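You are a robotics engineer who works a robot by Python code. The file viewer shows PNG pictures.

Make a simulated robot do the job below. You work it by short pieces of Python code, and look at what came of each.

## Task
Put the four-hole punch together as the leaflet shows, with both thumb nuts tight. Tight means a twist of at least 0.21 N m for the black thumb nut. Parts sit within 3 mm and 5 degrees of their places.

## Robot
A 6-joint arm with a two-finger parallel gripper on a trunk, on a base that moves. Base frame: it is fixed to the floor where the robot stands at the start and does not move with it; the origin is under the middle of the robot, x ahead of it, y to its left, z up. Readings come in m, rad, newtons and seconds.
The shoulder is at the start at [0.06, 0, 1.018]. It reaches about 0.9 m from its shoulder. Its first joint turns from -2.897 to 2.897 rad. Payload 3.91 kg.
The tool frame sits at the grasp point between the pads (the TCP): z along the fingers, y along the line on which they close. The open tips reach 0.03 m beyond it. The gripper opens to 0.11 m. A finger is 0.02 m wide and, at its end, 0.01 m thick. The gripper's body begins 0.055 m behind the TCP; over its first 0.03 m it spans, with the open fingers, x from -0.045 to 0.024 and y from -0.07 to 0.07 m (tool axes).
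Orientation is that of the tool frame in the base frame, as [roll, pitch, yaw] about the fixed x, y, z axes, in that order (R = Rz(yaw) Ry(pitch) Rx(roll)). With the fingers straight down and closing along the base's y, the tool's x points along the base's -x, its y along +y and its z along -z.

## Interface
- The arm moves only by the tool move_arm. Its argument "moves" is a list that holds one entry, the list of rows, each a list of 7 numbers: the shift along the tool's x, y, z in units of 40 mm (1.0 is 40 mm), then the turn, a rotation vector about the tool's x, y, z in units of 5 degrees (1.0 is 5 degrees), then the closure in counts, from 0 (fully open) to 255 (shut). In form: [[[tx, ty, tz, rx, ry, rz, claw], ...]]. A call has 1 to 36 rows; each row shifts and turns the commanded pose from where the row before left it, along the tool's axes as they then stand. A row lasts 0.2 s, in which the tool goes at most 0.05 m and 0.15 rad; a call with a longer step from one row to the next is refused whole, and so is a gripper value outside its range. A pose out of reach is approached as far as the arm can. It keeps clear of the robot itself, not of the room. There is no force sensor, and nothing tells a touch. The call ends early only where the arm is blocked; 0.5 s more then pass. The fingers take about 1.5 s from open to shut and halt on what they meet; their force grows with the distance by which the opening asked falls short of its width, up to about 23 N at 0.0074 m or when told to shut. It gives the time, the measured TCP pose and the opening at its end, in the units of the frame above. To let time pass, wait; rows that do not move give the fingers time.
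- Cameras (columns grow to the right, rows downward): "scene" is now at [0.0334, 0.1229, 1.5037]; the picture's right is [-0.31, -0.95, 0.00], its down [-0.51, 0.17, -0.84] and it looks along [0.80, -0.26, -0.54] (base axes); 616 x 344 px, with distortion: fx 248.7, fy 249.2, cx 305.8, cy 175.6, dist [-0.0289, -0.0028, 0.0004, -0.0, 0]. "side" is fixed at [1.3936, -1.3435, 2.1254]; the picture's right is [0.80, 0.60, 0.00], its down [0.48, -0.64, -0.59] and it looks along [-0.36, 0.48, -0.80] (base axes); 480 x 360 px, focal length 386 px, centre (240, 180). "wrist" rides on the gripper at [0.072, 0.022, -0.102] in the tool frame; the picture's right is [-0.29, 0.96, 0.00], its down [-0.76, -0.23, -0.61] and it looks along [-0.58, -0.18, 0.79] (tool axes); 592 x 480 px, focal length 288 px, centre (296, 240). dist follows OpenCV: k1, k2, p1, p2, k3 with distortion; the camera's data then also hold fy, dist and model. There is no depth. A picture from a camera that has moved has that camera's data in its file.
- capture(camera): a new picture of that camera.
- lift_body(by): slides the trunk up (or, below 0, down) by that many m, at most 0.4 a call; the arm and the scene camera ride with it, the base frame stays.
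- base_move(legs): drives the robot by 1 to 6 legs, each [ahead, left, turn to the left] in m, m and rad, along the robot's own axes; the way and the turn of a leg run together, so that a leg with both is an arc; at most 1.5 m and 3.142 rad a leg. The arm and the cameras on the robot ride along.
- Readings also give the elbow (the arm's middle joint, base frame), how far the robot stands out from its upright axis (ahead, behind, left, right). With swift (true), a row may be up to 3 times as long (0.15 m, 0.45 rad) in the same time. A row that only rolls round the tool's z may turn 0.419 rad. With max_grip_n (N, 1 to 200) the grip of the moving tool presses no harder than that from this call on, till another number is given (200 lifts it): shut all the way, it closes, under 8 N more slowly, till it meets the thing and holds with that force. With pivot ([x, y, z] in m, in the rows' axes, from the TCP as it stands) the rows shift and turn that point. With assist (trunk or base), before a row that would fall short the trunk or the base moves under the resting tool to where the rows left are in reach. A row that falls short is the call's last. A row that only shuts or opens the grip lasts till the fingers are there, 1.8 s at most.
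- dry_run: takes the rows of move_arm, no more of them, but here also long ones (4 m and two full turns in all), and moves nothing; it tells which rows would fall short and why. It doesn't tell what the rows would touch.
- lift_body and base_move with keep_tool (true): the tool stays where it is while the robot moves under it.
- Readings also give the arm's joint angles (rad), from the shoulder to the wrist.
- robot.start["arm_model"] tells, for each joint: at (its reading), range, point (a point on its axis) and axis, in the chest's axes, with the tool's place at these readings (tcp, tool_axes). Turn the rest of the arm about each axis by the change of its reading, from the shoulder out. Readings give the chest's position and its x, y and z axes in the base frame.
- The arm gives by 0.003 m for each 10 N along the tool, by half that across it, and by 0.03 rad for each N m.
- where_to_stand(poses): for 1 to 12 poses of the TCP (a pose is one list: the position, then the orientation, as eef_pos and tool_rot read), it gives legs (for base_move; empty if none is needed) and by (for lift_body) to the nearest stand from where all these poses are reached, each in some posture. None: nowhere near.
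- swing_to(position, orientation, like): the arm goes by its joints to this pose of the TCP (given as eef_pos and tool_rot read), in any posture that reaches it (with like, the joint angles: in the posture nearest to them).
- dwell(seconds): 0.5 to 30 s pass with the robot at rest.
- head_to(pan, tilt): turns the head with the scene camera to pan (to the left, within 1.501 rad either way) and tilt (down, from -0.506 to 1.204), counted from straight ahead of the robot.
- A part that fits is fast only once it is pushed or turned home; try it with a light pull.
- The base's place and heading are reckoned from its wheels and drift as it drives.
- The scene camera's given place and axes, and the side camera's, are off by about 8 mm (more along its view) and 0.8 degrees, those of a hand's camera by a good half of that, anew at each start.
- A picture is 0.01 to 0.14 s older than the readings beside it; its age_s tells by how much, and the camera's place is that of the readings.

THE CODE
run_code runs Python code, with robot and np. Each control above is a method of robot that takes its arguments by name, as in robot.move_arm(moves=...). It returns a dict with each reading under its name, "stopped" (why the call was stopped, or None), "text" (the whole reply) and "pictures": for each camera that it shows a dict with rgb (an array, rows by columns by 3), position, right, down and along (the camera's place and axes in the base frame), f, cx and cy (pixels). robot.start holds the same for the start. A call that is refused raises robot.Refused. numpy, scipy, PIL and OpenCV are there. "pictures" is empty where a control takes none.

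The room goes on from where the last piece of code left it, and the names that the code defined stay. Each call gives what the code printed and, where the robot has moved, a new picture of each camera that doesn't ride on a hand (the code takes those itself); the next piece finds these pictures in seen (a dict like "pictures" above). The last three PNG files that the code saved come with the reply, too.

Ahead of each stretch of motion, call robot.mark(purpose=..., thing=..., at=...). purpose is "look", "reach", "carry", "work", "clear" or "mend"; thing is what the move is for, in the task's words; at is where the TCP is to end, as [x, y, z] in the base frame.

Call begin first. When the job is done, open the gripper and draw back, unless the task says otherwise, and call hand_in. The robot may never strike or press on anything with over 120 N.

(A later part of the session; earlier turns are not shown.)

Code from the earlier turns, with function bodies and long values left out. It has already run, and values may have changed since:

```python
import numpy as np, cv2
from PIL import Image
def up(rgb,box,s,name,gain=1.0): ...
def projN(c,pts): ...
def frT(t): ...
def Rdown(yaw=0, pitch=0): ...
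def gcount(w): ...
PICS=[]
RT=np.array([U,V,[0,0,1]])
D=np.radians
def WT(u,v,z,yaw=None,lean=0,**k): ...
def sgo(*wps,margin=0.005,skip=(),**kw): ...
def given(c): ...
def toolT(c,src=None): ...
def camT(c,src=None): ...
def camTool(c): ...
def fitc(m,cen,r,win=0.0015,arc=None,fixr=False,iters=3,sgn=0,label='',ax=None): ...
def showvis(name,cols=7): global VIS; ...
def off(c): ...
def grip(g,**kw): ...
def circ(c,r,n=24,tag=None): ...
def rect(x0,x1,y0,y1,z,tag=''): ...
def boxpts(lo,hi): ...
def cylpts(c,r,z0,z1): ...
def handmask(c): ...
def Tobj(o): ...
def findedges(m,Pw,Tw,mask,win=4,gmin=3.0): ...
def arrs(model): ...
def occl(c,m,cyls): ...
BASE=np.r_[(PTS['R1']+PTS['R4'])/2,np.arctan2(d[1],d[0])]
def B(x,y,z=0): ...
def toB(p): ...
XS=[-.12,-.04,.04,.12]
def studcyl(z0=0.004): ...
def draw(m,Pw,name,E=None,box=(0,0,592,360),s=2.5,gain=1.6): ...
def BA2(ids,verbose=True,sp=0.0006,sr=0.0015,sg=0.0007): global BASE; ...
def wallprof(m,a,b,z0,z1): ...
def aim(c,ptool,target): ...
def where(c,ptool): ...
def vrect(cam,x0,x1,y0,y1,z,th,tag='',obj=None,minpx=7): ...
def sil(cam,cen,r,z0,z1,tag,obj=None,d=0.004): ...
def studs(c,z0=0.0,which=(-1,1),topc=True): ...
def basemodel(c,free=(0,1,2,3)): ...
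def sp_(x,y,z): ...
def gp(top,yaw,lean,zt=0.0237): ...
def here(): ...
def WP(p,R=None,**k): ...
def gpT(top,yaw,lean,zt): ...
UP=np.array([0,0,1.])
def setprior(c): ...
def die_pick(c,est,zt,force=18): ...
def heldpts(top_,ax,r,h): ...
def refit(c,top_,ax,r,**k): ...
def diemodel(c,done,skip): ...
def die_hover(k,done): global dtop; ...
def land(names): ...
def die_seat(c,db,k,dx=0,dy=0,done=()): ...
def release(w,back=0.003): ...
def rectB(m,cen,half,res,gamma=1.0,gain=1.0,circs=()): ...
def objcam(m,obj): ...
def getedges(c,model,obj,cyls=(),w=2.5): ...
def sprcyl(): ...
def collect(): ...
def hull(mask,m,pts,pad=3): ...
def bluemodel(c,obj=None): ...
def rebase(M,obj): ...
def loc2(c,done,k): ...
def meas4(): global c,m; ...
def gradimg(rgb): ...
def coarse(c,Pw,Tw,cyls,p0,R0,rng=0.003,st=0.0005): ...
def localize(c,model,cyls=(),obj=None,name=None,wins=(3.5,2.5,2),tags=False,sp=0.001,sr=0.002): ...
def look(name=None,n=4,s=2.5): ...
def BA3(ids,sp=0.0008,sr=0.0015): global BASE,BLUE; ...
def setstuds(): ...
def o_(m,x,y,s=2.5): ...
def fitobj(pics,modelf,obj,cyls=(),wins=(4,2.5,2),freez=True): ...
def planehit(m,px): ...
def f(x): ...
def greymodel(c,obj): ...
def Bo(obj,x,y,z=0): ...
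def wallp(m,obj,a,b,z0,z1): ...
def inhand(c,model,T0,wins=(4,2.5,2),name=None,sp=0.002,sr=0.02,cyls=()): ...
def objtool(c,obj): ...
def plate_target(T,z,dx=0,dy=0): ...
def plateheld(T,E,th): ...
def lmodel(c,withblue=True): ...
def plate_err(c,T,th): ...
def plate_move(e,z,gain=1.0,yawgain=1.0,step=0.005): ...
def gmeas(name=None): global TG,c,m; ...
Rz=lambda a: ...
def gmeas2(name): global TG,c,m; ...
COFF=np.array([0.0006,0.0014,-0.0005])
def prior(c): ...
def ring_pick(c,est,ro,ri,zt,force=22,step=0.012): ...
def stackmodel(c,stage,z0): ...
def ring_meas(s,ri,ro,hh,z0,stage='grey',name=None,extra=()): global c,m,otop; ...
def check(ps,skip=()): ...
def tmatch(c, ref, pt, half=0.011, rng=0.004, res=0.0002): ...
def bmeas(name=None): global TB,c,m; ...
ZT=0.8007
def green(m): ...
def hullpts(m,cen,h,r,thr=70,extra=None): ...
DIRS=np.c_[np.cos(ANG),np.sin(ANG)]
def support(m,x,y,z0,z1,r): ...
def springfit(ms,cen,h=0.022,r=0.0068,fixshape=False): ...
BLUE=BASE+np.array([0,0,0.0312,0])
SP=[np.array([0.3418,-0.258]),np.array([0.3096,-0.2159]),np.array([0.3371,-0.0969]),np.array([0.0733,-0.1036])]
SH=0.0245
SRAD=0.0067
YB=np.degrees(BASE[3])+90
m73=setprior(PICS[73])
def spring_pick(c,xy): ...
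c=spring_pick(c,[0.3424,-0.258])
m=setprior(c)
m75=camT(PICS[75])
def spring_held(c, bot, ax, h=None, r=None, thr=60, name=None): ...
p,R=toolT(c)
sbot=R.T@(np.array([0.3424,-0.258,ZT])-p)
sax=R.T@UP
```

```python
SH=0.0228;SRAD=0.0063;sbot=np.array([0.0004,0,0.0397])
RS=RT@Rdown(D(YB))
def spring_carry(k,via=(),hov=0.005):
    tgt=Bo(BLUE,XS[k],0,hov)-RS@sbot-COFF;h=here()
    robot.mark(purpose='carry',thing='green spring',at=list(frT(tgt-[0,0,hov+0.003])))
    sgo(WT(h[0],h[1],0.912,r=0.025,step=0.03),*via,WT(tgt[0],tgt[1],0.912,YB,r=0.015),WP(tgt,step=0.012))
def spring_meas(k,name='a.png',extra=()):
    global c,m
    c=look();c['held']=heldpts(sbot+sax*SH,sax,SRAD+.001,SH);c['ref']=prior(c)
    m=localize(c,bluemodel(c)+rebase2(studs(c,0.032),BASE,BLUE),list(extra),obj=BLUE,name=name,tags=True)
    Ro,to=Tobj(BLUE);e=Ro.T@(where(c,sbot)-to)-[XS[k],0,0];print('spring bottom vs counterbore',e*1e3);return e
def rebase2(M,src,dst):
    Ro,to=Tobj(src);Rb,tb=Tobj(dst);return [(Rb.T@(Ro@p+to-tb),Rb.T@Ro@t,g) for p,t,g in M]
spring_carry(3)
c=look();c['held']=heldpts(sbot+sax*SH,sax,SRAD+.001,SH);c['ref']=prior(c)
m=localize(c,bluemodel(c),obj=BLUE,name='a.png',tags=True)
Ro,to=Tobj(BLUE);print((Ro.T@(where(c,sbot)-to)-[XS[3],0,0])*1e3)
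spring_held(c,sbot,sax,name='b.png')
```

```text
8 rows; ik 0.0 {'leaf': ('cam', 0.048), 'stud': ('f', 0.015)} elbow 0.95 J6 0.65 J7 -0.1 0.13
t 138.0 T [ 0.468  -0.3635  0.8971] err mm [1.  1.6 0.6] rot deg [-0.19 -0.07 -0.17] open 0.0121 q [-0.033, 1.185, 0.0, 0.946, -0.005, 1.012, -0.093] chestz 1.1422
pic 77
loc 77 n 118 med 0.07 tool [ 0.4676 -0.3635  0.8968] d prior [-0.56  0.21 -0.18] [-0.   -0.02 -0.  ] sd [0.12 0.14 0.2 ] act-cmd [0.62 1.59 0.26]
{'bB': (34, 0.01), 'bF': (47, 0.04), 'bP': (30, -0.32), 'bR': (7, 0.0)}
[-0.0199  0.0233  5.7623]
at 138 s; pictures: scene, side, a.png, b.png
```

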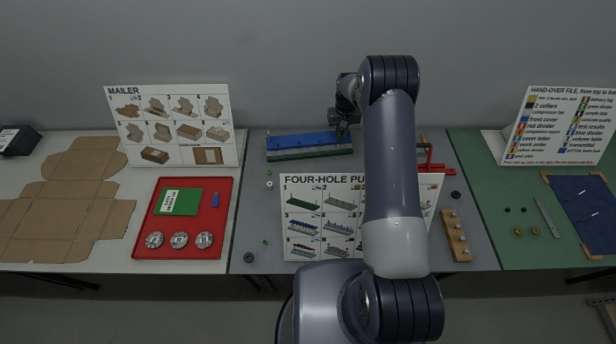

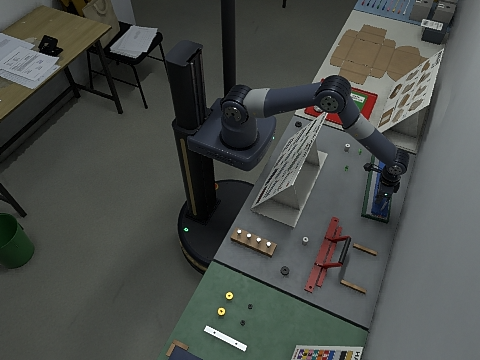

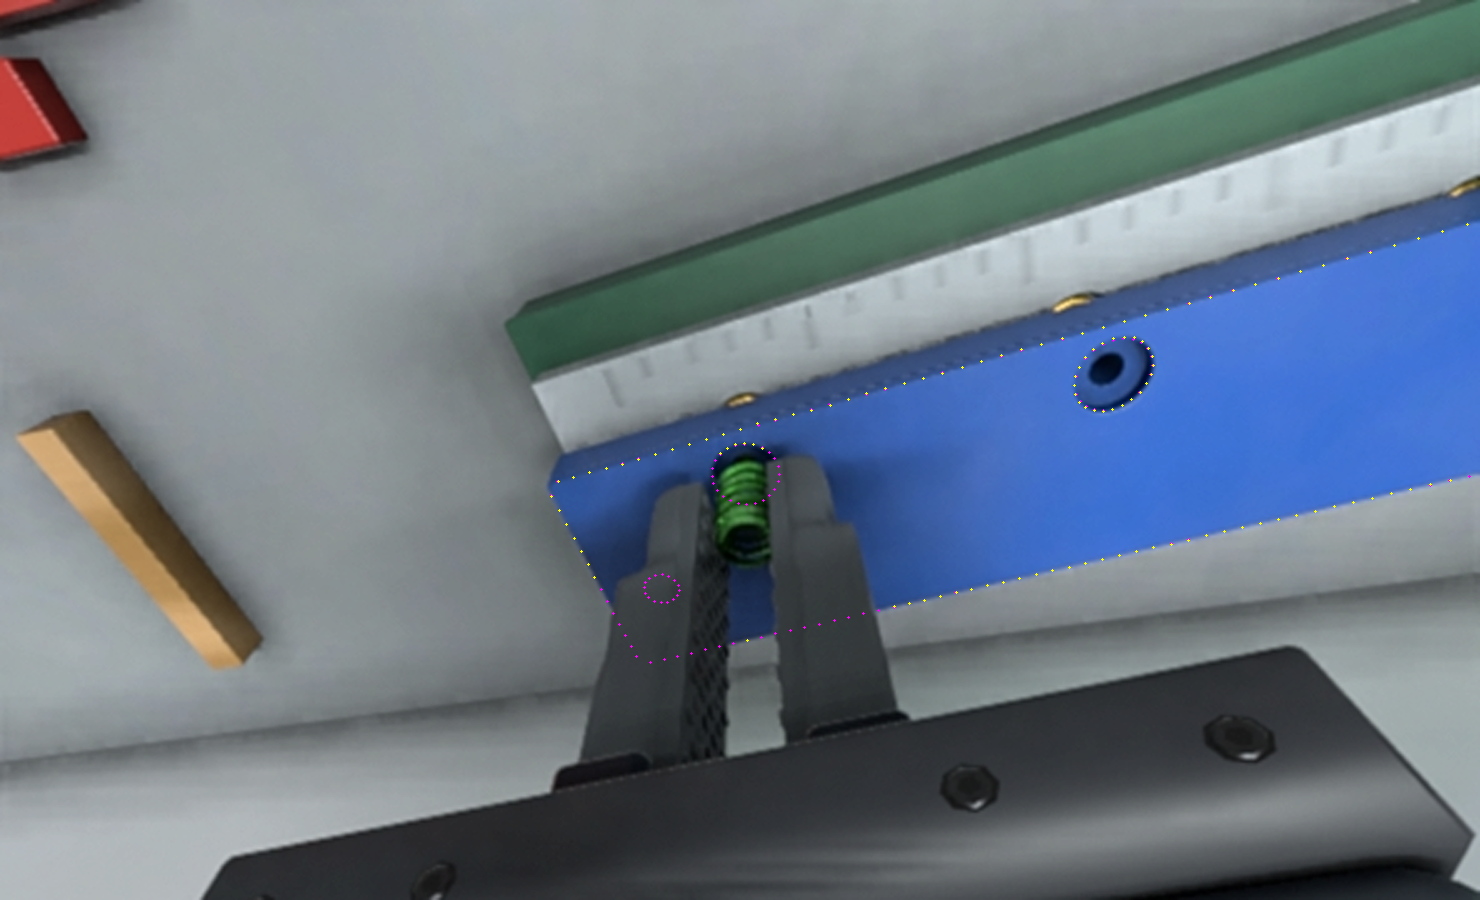

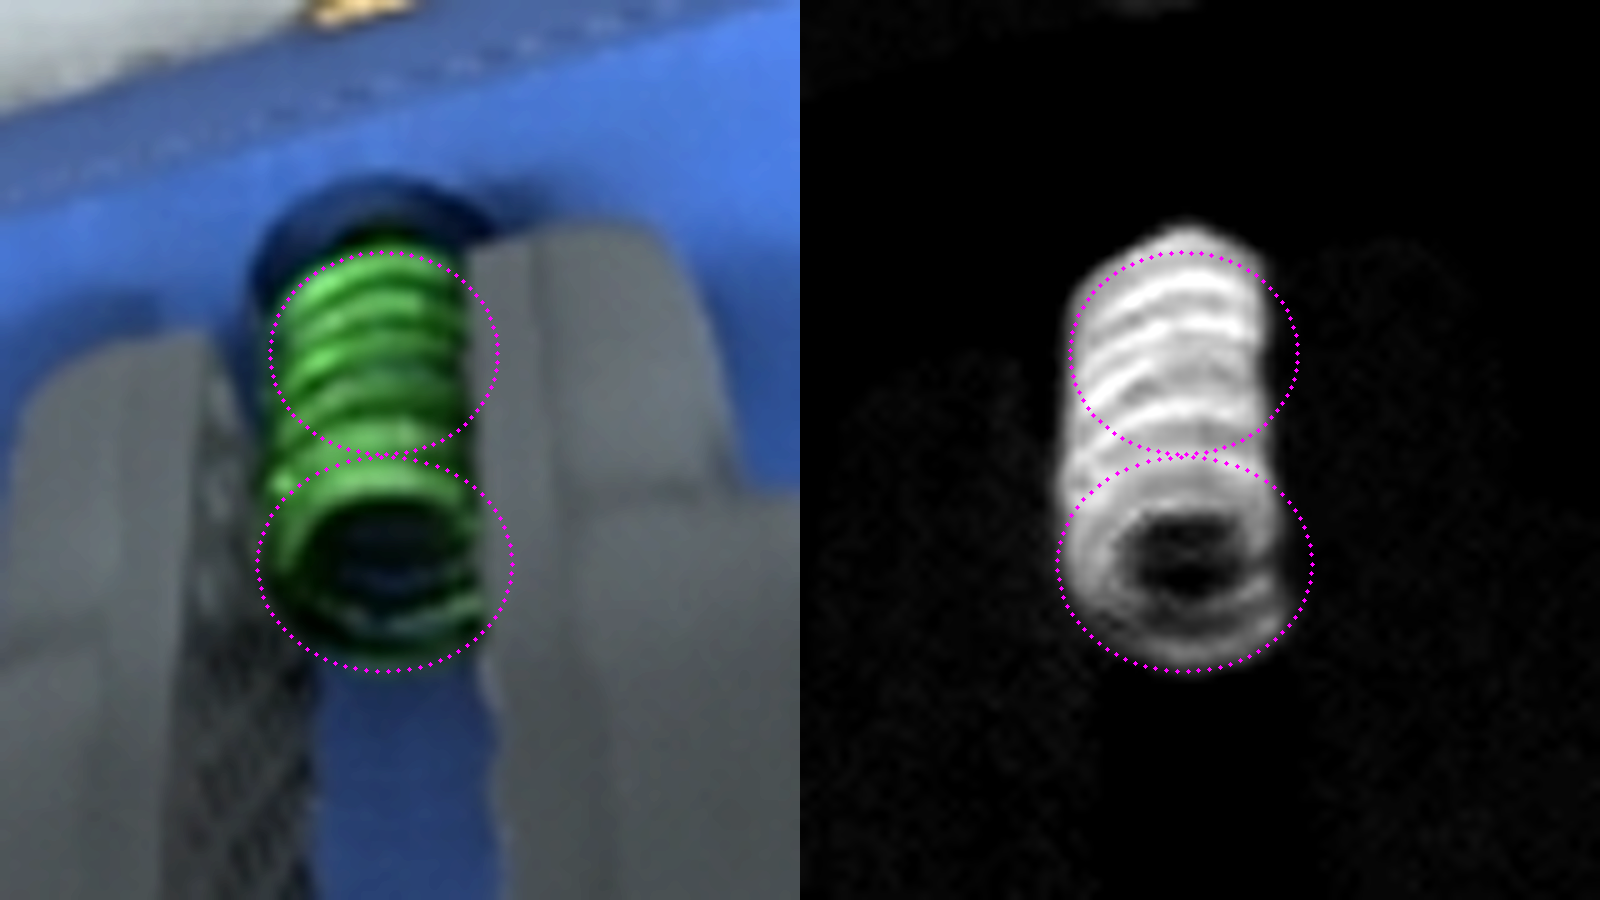

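```python
for d in (0.002,0.003,0.004,0.005):
    r_=fitc(m,Bo(BLUE,XS[2],0,-d),0.0033,win=.0012,label=str(d));print(d,(Ro.T@(r_[0]-to))*1e3,r_[1])
r_=fitc(m,Bo(BLUE,XS[2],0,0),0.0077,win=.0008,label='rim');print((Ro.T@(r_[0]-to))*1e3,r_[1])
c73=PICS[73];m73=localize(c73,bluemodel(c73),obj=BLUE,tags=True)
for d in (0.003,0.004):
    r_=fitc(m73,Bo(BLUE,XS[2],0,-d),0.0033,win=.0012,label=str(d));print(d,(Ro.T@(r_[0]-to))*1e3,r_[1])
showvis('b.png')
```

```text
0.002 [40.61   -0.8154 -2.    ] 0.0034442796122392673
0.003 [40.227  -0.3191 -3.    ] 0.003467283889933785
0.004 [39.8439  0.1773 -4.    ] 0.0034902881756746235
0.005 [39.4609  0.6736 -5.    ] 0.003513292843574514
[40.0397 -0.0909  0.    ] 0.007873443806851205
loc 73 n 105 med 0.24 tool [ 0.4687 -0.2422  0.8616] d prior [-0.73  1.35 -1.78] [-0.02 -0.01  0.06] sd [0.06 0.13 0.15] act-cmd [ 0.08  2.46 -2.46]
{'bB': (29, -0.04), 'bF': (31, 0.08), 'bP': (45, -0.39)}
0.003 [39.9247  0.0144 -3.    ] 0.003628139980573948
0.004 [39.6194  0.0457 -4.    ] 0.0036594314182949385
at 138 s; pictures: b.png
```

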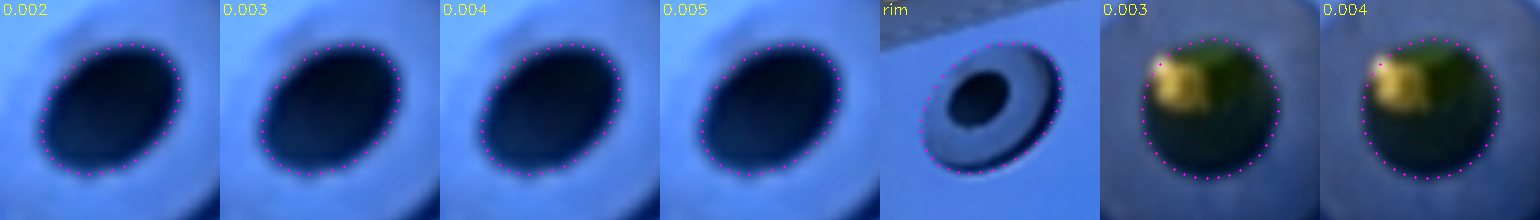

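```python
def spring_set(k,c):
    tg=aim(c,sbot,Bo(BLUE,XS[k],0,-0.0032));d=tg-here();print('move',d*1e3)
    d[:2]=np.where(np.abs(d[:2])<0.0002,0,d[:2])
    h=here()
    if np.linalg.norm(d[:2])>0.0006:sgo(WP(h+[d[0],d[1],d[2]*0.35],step=0.003),WP(h+d,step=0.003))
    else:sgo(WP(h+d,step=0.003))
    c=look();c['held']=heldpts(sbot+sax*SH,sax,SRAD+.001,SH);c['ref']=prior(c)
    m=localize(c,bluemodel(c),obj=BLUE)
    Ro,to=Tobj(BLUE);e=(Ro.T@(where(c,sbot)-to)-[XS[k],0,0]);print('seated?',e*1e3)
    spring_held(c,sbot,sax,name='b.png');return c,e
c,e=spring_set(3,c)
```

```text
move [-0.0204 -0.0228 -8.9623]
4 rows; ik 0.0 {'stud': ('f', 0.015)} elbow 0.95 J6 0.99 J7 -0.1 -0.1
t 139.1 T [ 0.4673 -0.3638  0.8887] err mm [0.2 1.3 1.2] rot deg [-0.19 -0.07 -0.17] open 0.0121 q [-0.033, 1.204, 0.0, 0.937, -0.005, 1.0, -0.091] chestz 1.1423
pic 78
loc 78 n 109 med 0.07 tool [ 0.4682 -0.3631  0.8877] d prior [ 0.58  1.08 -0.11] [ 0.01 -0.01 -0.  ] sd [0.11 0.14 0.18] act-cmd [1.16 1.98 0.2 ]
seated? [-0.3211  0.5771 -3.2646]
at 139 s; pictures: scene, side, b.png
```

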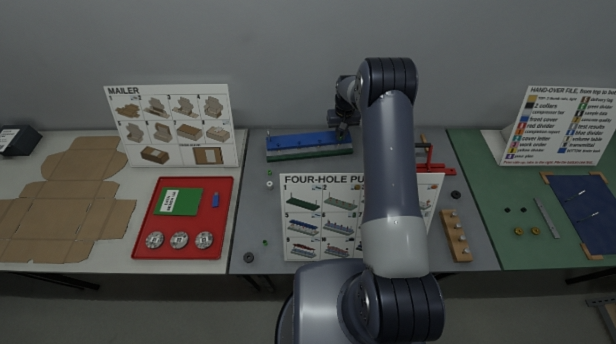

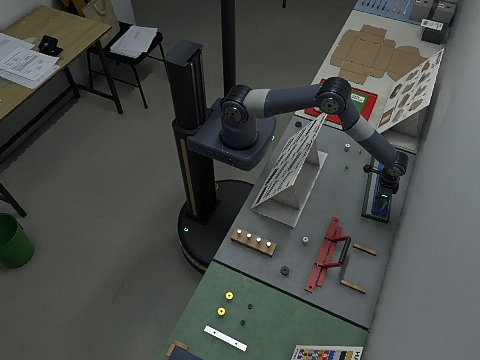

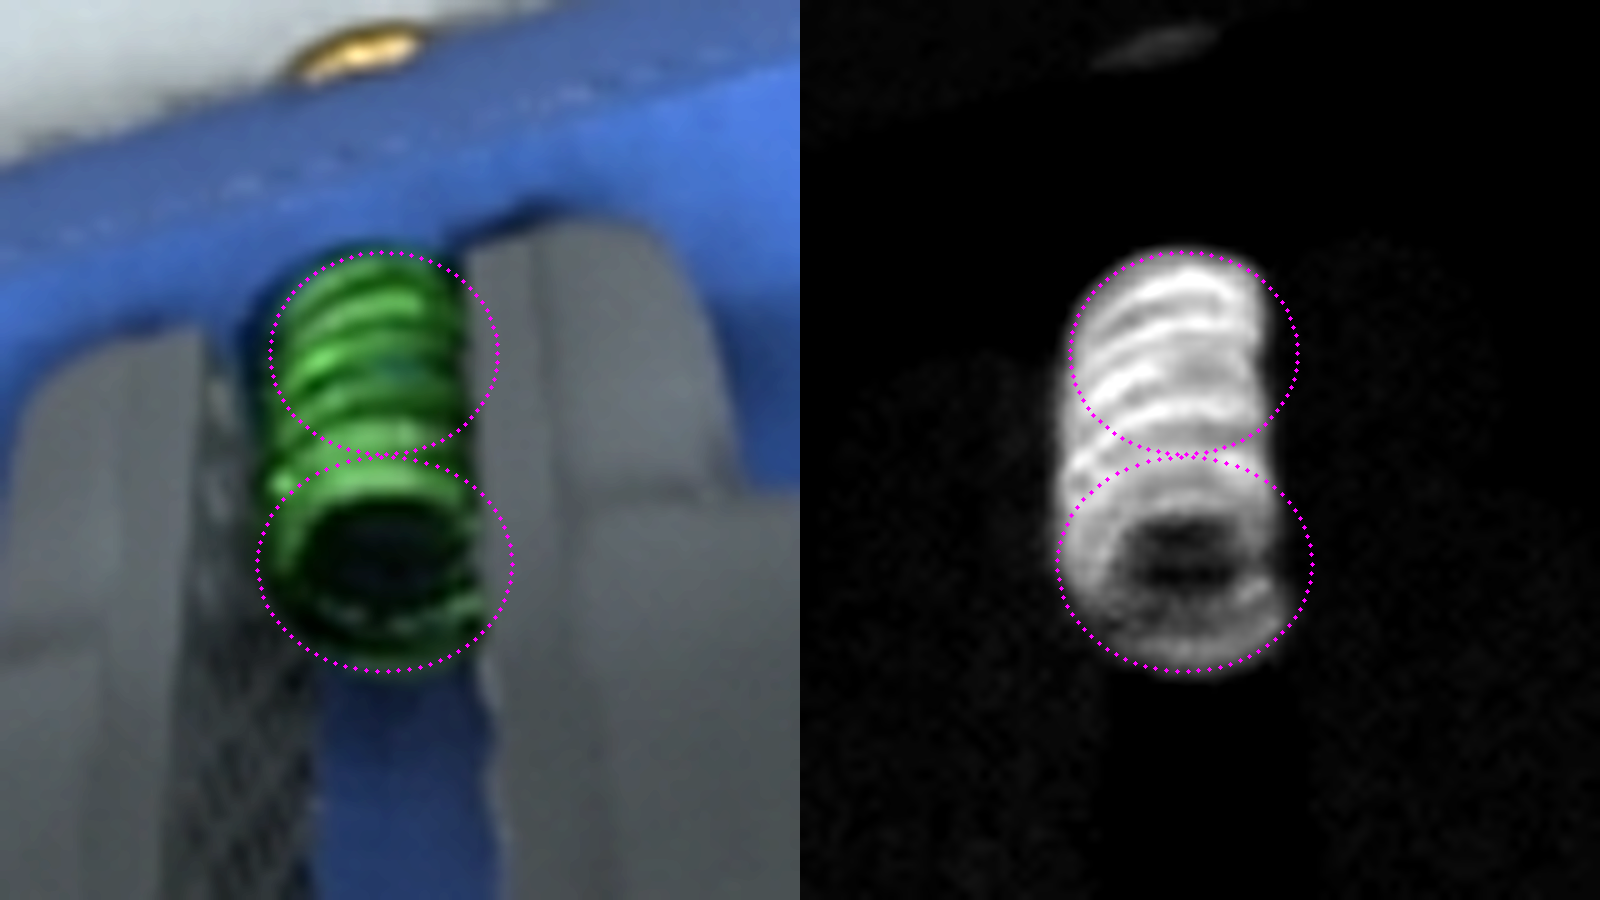

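```python
robot.mark(purpose='clear',thing='green spring',at=list(frT(here()+[0,0,0.03])))
grip(gcount(0.030),quiet=True)
c=look();up(c['rgb'],(240,140,370,260),6,'b.png',1.6)
SP[1]=np.array([0.3103,-0.2158]);h=here()
robot.mark(purpose='reach',thing='green spring',at=list(frT([*SP[1],0.841])))
sgo(WT(h[0],h[1],0.925,r=0.012,step=0.025),WT(SP[1][0]+0.02,SP[1][1]-0.015,0.915,YB,r=0.03),WT(*(SP[1]-COFF[:2]),0.870,YB))
c=look('a.png');m=setprior(c);x,e=springfit([m],SP[1],0.0228,0.0068,True);print(x,e)
```

```text
pic 79
8 rows; ik 0.0 {'leaf': ('cam', 0.039), 'stud': ('f', 0.011)} elbow 0.96 J6 0.64 J7 -0.1 0.23
t 141.8 T [ 0.3112 -0.2147  0.8687] err mm [ 1.5  2.5 -1.3] rot deg [-0.03 -0.01 -0.06] open 0.0303 q [-0.367, 1.009, 0.0, 1.491, 0.002, 0.642, 0.237] chestz 1.1422
pic 80
[ 0.3094 -0.2165  0.0228  0.0068] 0.1928274153330385
at 142 s; pictures: scene, side, b.png, a.png
```

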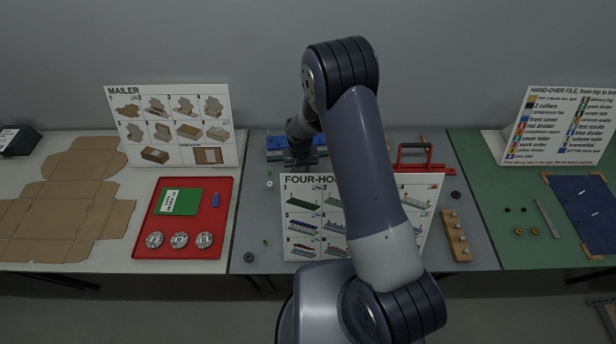

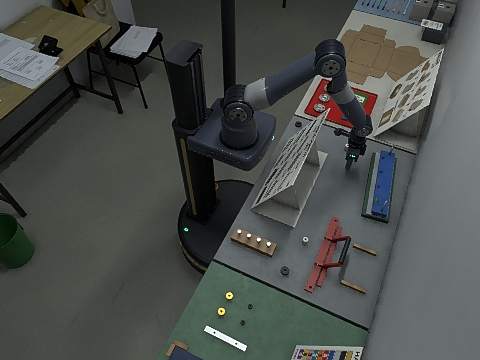

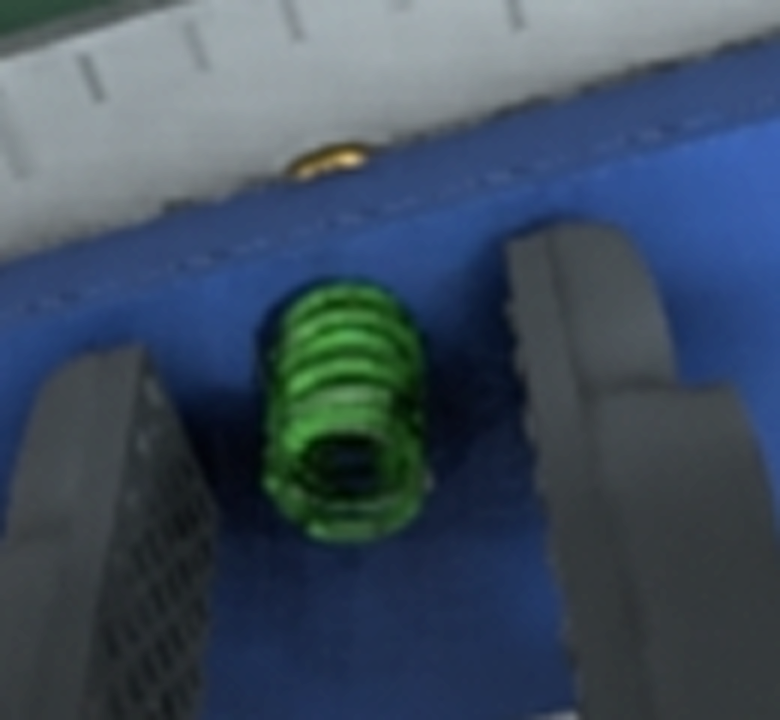

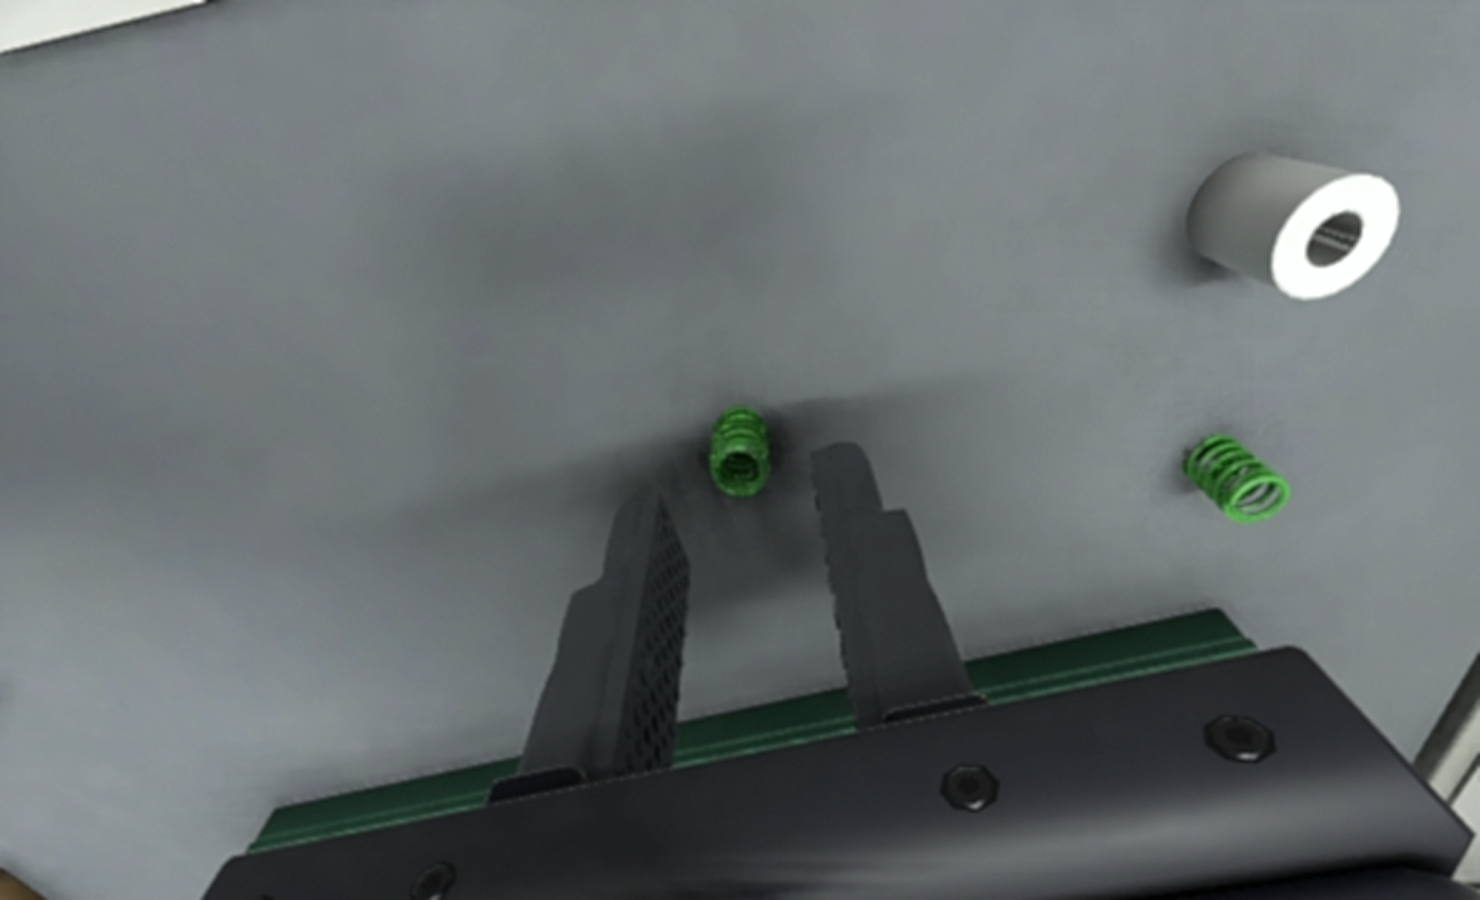

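```python
print(springfit([m],SP[2],0.0228,0.0068,True))
SP[2]=springfit([m],SP[2],0.0228,0.0068,True)[0][:2]
c=spring_pick(c,x[:2])
m=setprior(c);p,R=toolT(c);sbot=R.T@(np.array([x[0],x[1],ZT])-p);sax=R.T@UP;print(p,sbot,sax);sbot[1]=0
spring_held(c,sbot,sax,name='b.png')
```

```text
(array([ 0.3363, -0.0972,  0.0228,  0.0068]), np.float64(0.24947849280181345))
target [ 0.3086 -0.2185  0.8411]
3 rows; ik 0.0 {'leaf': ('cam', 0.036)} elbow 1.49 J6 0.58 J7 0.23 0.23
t 142.8 T [ 0.3098 -0.2167  0.8413] err mm [1.2 1.7 0.2] rot deg [-0.07  0.1  -0.06] open 0.0303 q [-0.361, 1.073, 0.0, 1.482, 0.002, 0.586, 0.232] chestz 1.1422
t 144.5 T [ 0.3102 -0.2164  0.8416] err mm [1.7 2.1 0.5] rot deg [-0.34 -0.18 -0.17] open 0.0126 q [-0.365, 1.073, 0.0, 1.478, -0.007, 0.588, 0.243] chestz 1.1422
pic 81
[ 0.3098 -0.2168  0.841 ] [0.0003 0.0006 0.0403] [-0.0006 -0.0059 -1.    ]
at 145 s; pictures: scene, side, a.png, b.png
```

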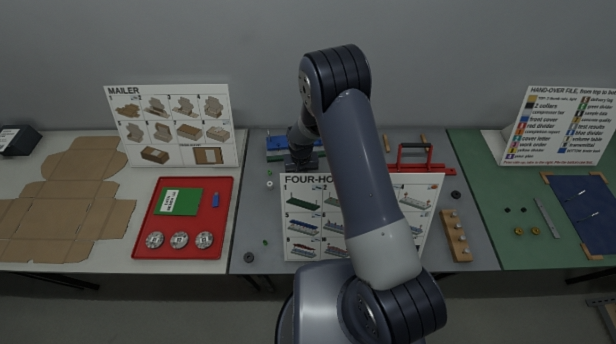

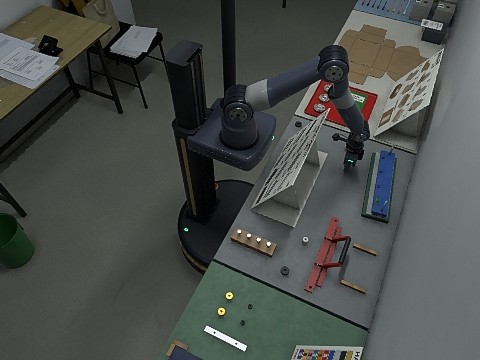

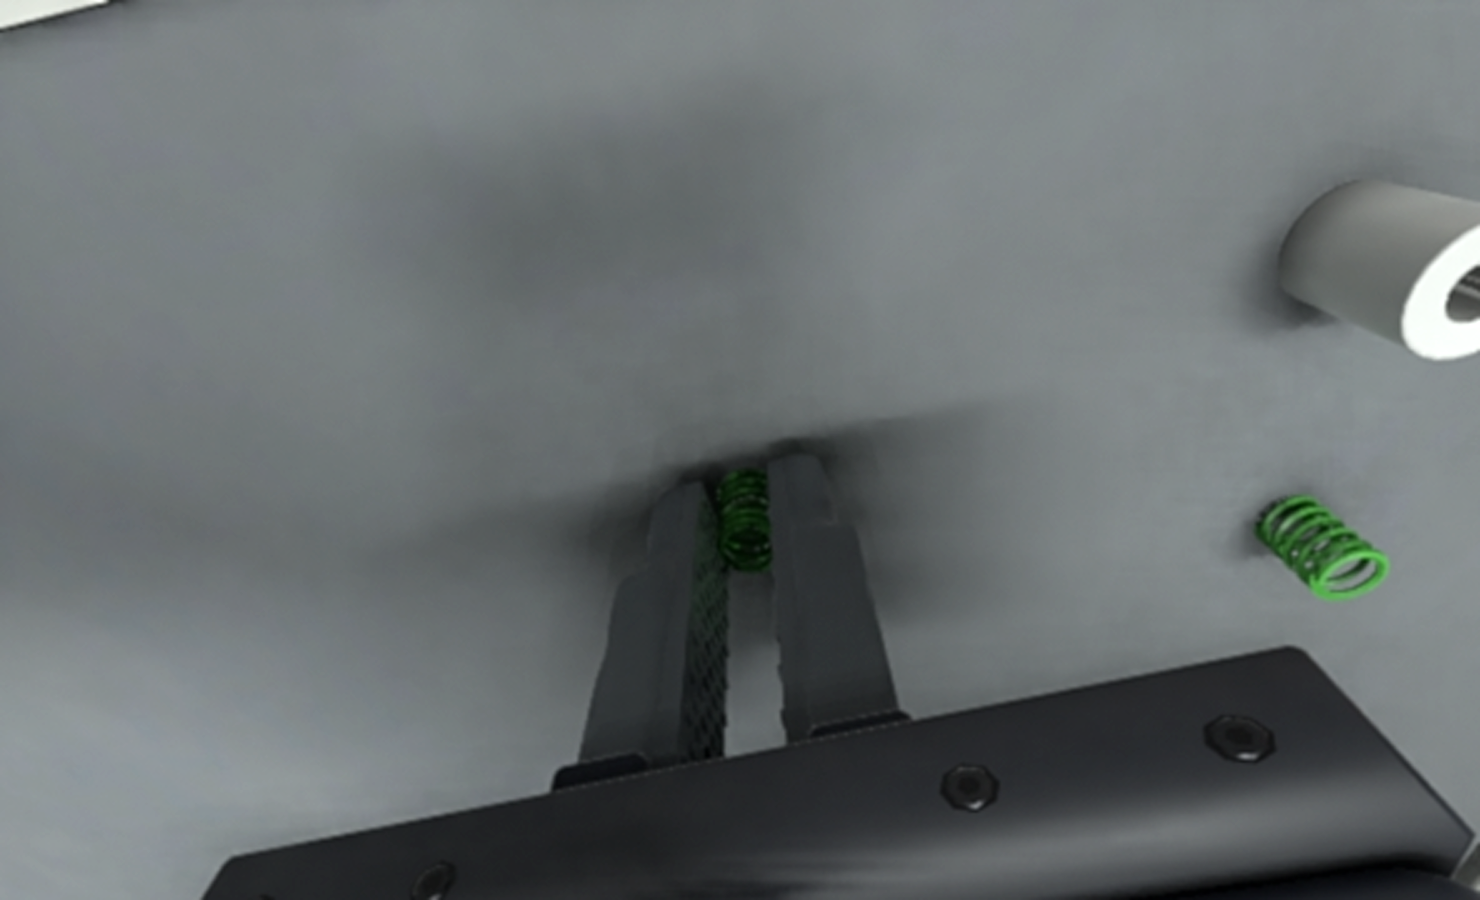

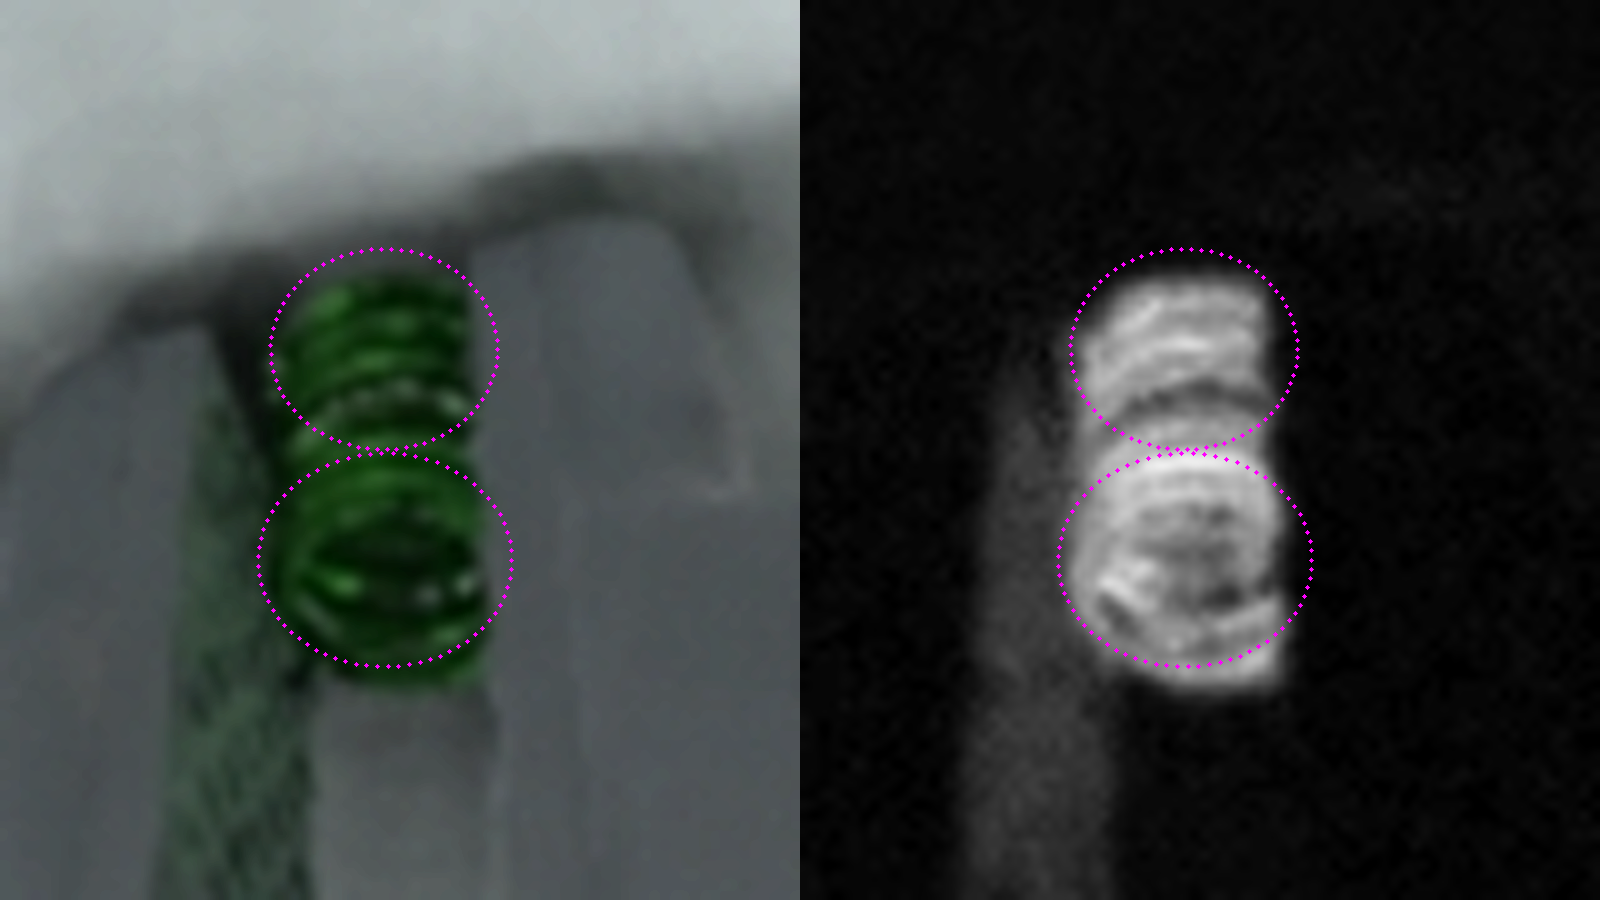

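```python
def spring_x(c,bot,ax):
    mt=camTool(c);g=green(mt)['rgb'][...,0].astype(np.float32);rows=np.arange(170,245,0.1)
    pr=np.mean([cv2.remap(g,np.full((len(rows),1),x,np.float32),rows[:,None].astype(np.float32),cv2.INTER_CUBIC)[:,0] for x in(297.5,298.5,299.5)],0)
    on=rows[pr>85];a=np.arange(72)*np.pi/36;out=[]
    for cn,ob,fn in((bot+ax*.0007,on.min(),np.min),(bot+ax*(SH-.0007),on.max(),np.max)):
        f=lambda dx:fn(projN(mt,cn+[dx,0,0]+SRAD*np.c_[np.cos(a),np.sin(a),0*a])[1])-ob
        from scipy.optimize import brentq
        out.append(brentq(f,-.01,.01))
    print('x shifts bottom, top (mm)',np.array(out)*1e3);return np.array(out)
spring_x(PICS[76],np.array([0.0004,0,0.0397]),sax)
dx=spring_x(c,sbot,sax);sbot[0]+=dx.mean();print(sbot)
def spring_meas(k,name='a.png'):
    global c,m
    c=look();c['held']=heldpts(sbot+sax*SH,sax,SRAD+.001,SH);c['ref']=prior(c)
    m=localize(c,[x for x in bluemodel(c) if not(x[2]=='bP' and x[0][0]>XS[k]+0.02)],obj=BLUE,name=name,tags=True)
    Ro,to=Tobj(BLUE);e=Ro.T@(where(c,sbot)-to)-[XS[k],0,0];print('spring bottom vs counterbore',e*1e3);spring_held(c,sbot,sax,name='b.png');return e
spring_carry(2);e=spring_meas(2)
```

```text
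x shifts bottom, top (mm) [-0.0006 -0.0304]
x shifts bottom, top (mm) [-2.0122 -1.248 ]
[-0.0013  0.      0.0403]
8 rows; ik 0.0 {'leaf': ('cam', 0.037)} elbow 0.98 J6 0.61 J7 0.03 0.23
t 146.6 T [ 0.4552 -0.2846  0.8962] err mm [ 0.5  1.5 -0.9] rot deg [ 0.12  0.28 -0.06] open 0.0125 q [-0.166, 1.176, 0.0, 0.97, 0.003, 0.998, 0.035] chestz 1.1422
pic 82
loc 82 n 164 med 0.11 tool [ 0.4546 -0.284   0.8961] d prior [-0.72  0.85 -0.54] [-0.02 -0.04  0.01] sd [0.09 0.17 0.15] act-cmd [-0.15  2.1  -0.97]
{'bB': (49, 0.02), 'bF': (67, 0.04), 'bH': (12, -0.18), 'bP': (24, -0.35), 'bR': (12, -0.03)}
spring bottom vs counterbore [-0.9243 -0.7637  4.5301]
at 147 s; pictures: scene, side, a.png, b.png
```

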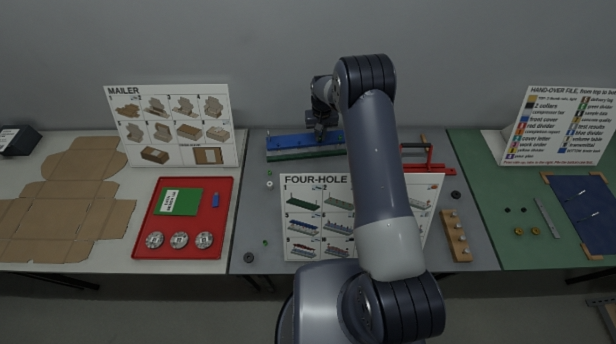

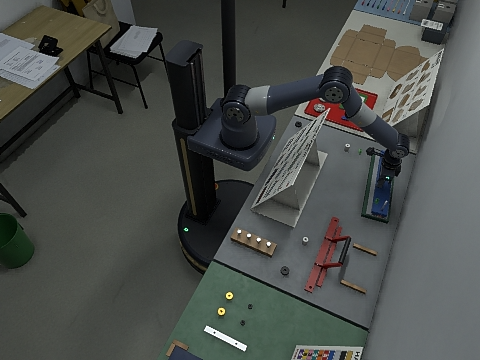

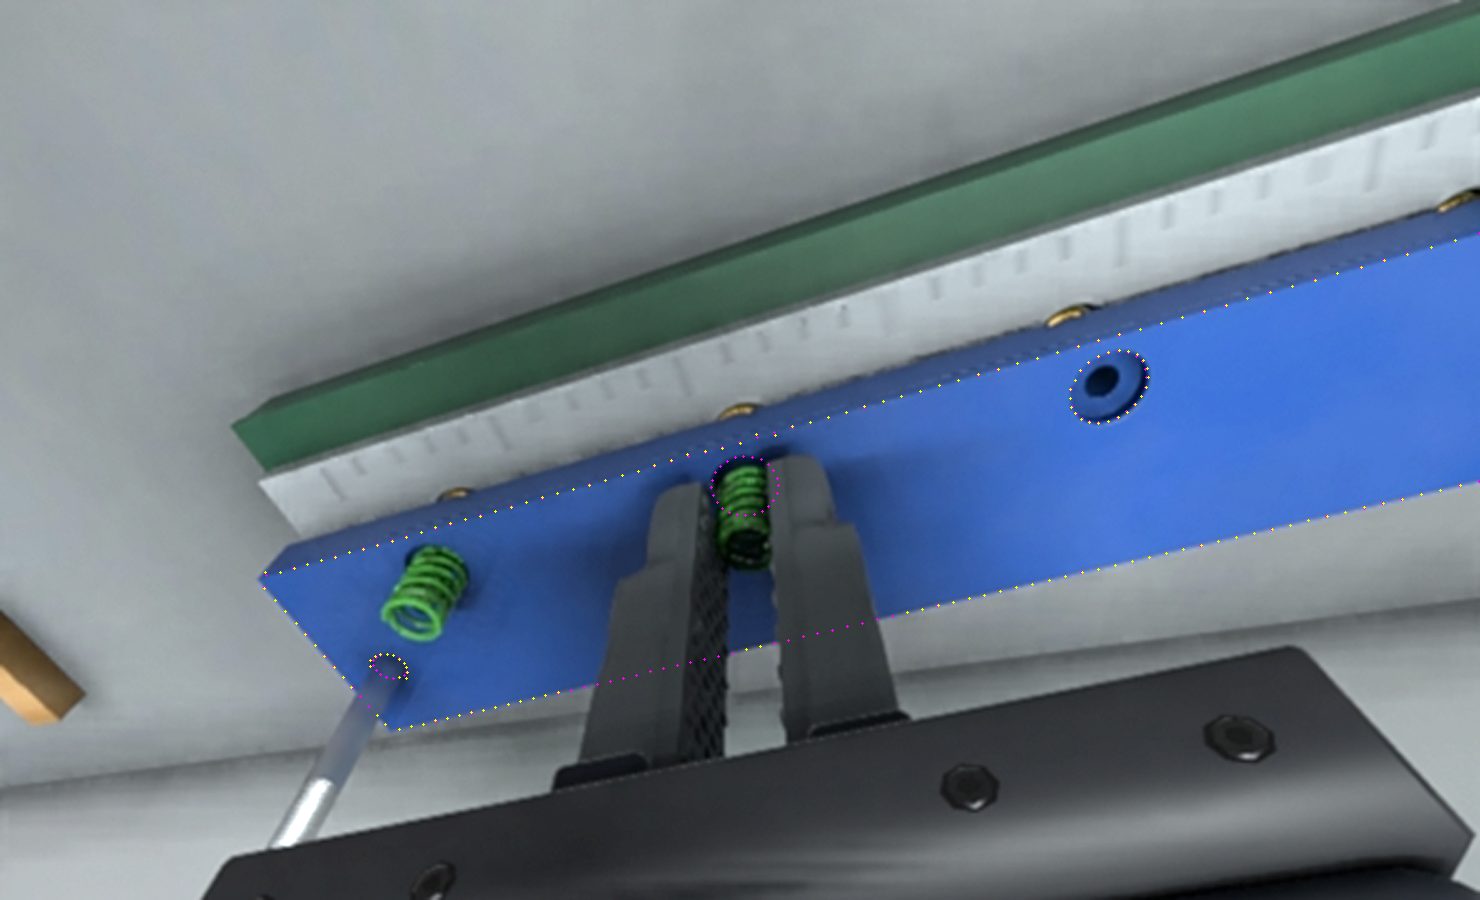

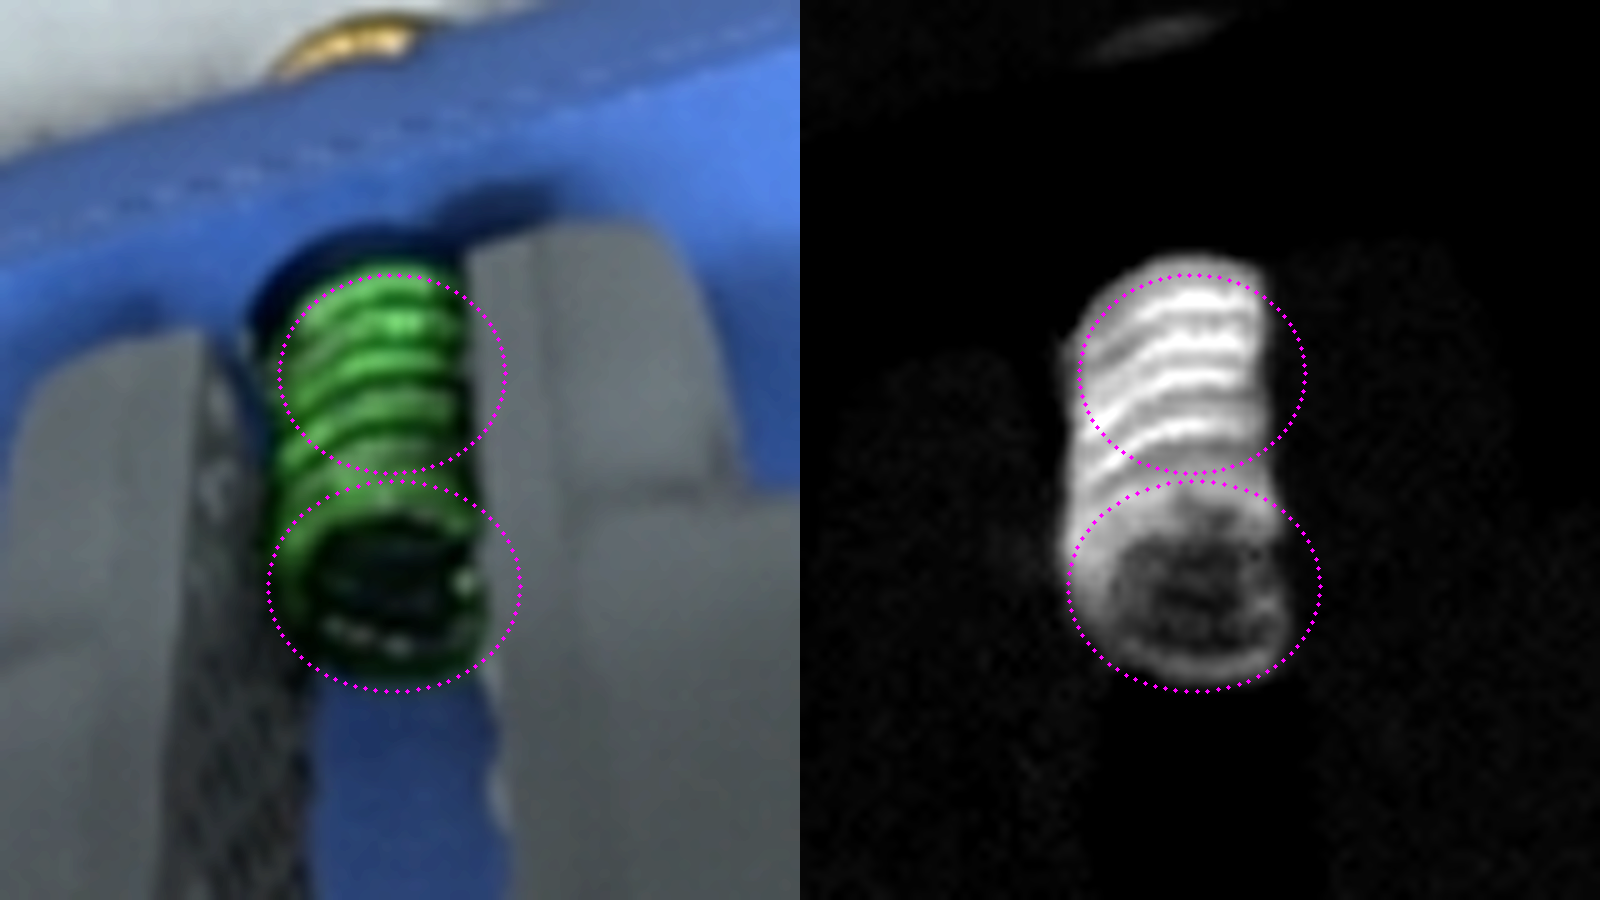

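```python
sbot[0]=-0.0009
c,e=spring_set(2,c)
```

```text
move [ 1.2576 -0.7645 -7.7311]
4 rows; ik 0.0 {} elbow 0.97 J6 0.98 J7 0.03 0.03
t 147.7 T [ 0.4568 -0.2847  0.8887] err mm [ 0.8  2.1 -0.6] rot deg [ 0.12  0.28 -0.06] open 0.0125 q [-0.164, 1.197, 0.0, 0.956, 0.003, 0.991, 0.033] chestz 1.1422
pic 83
loc 83 n 184 med 0.1 tool [ 0.4566 -0.2848  0.8875] d prior [-0.11  0.45 -1.19] [-0.02 -0.05 -0.01] sd [0.08 0.14 0.13] act-cmd [ 0.62  2.04 -1.87]
seated? [ 0.1642  0.7279 -4.1037]
at 148 s; pictures: scene, side, b.png
```

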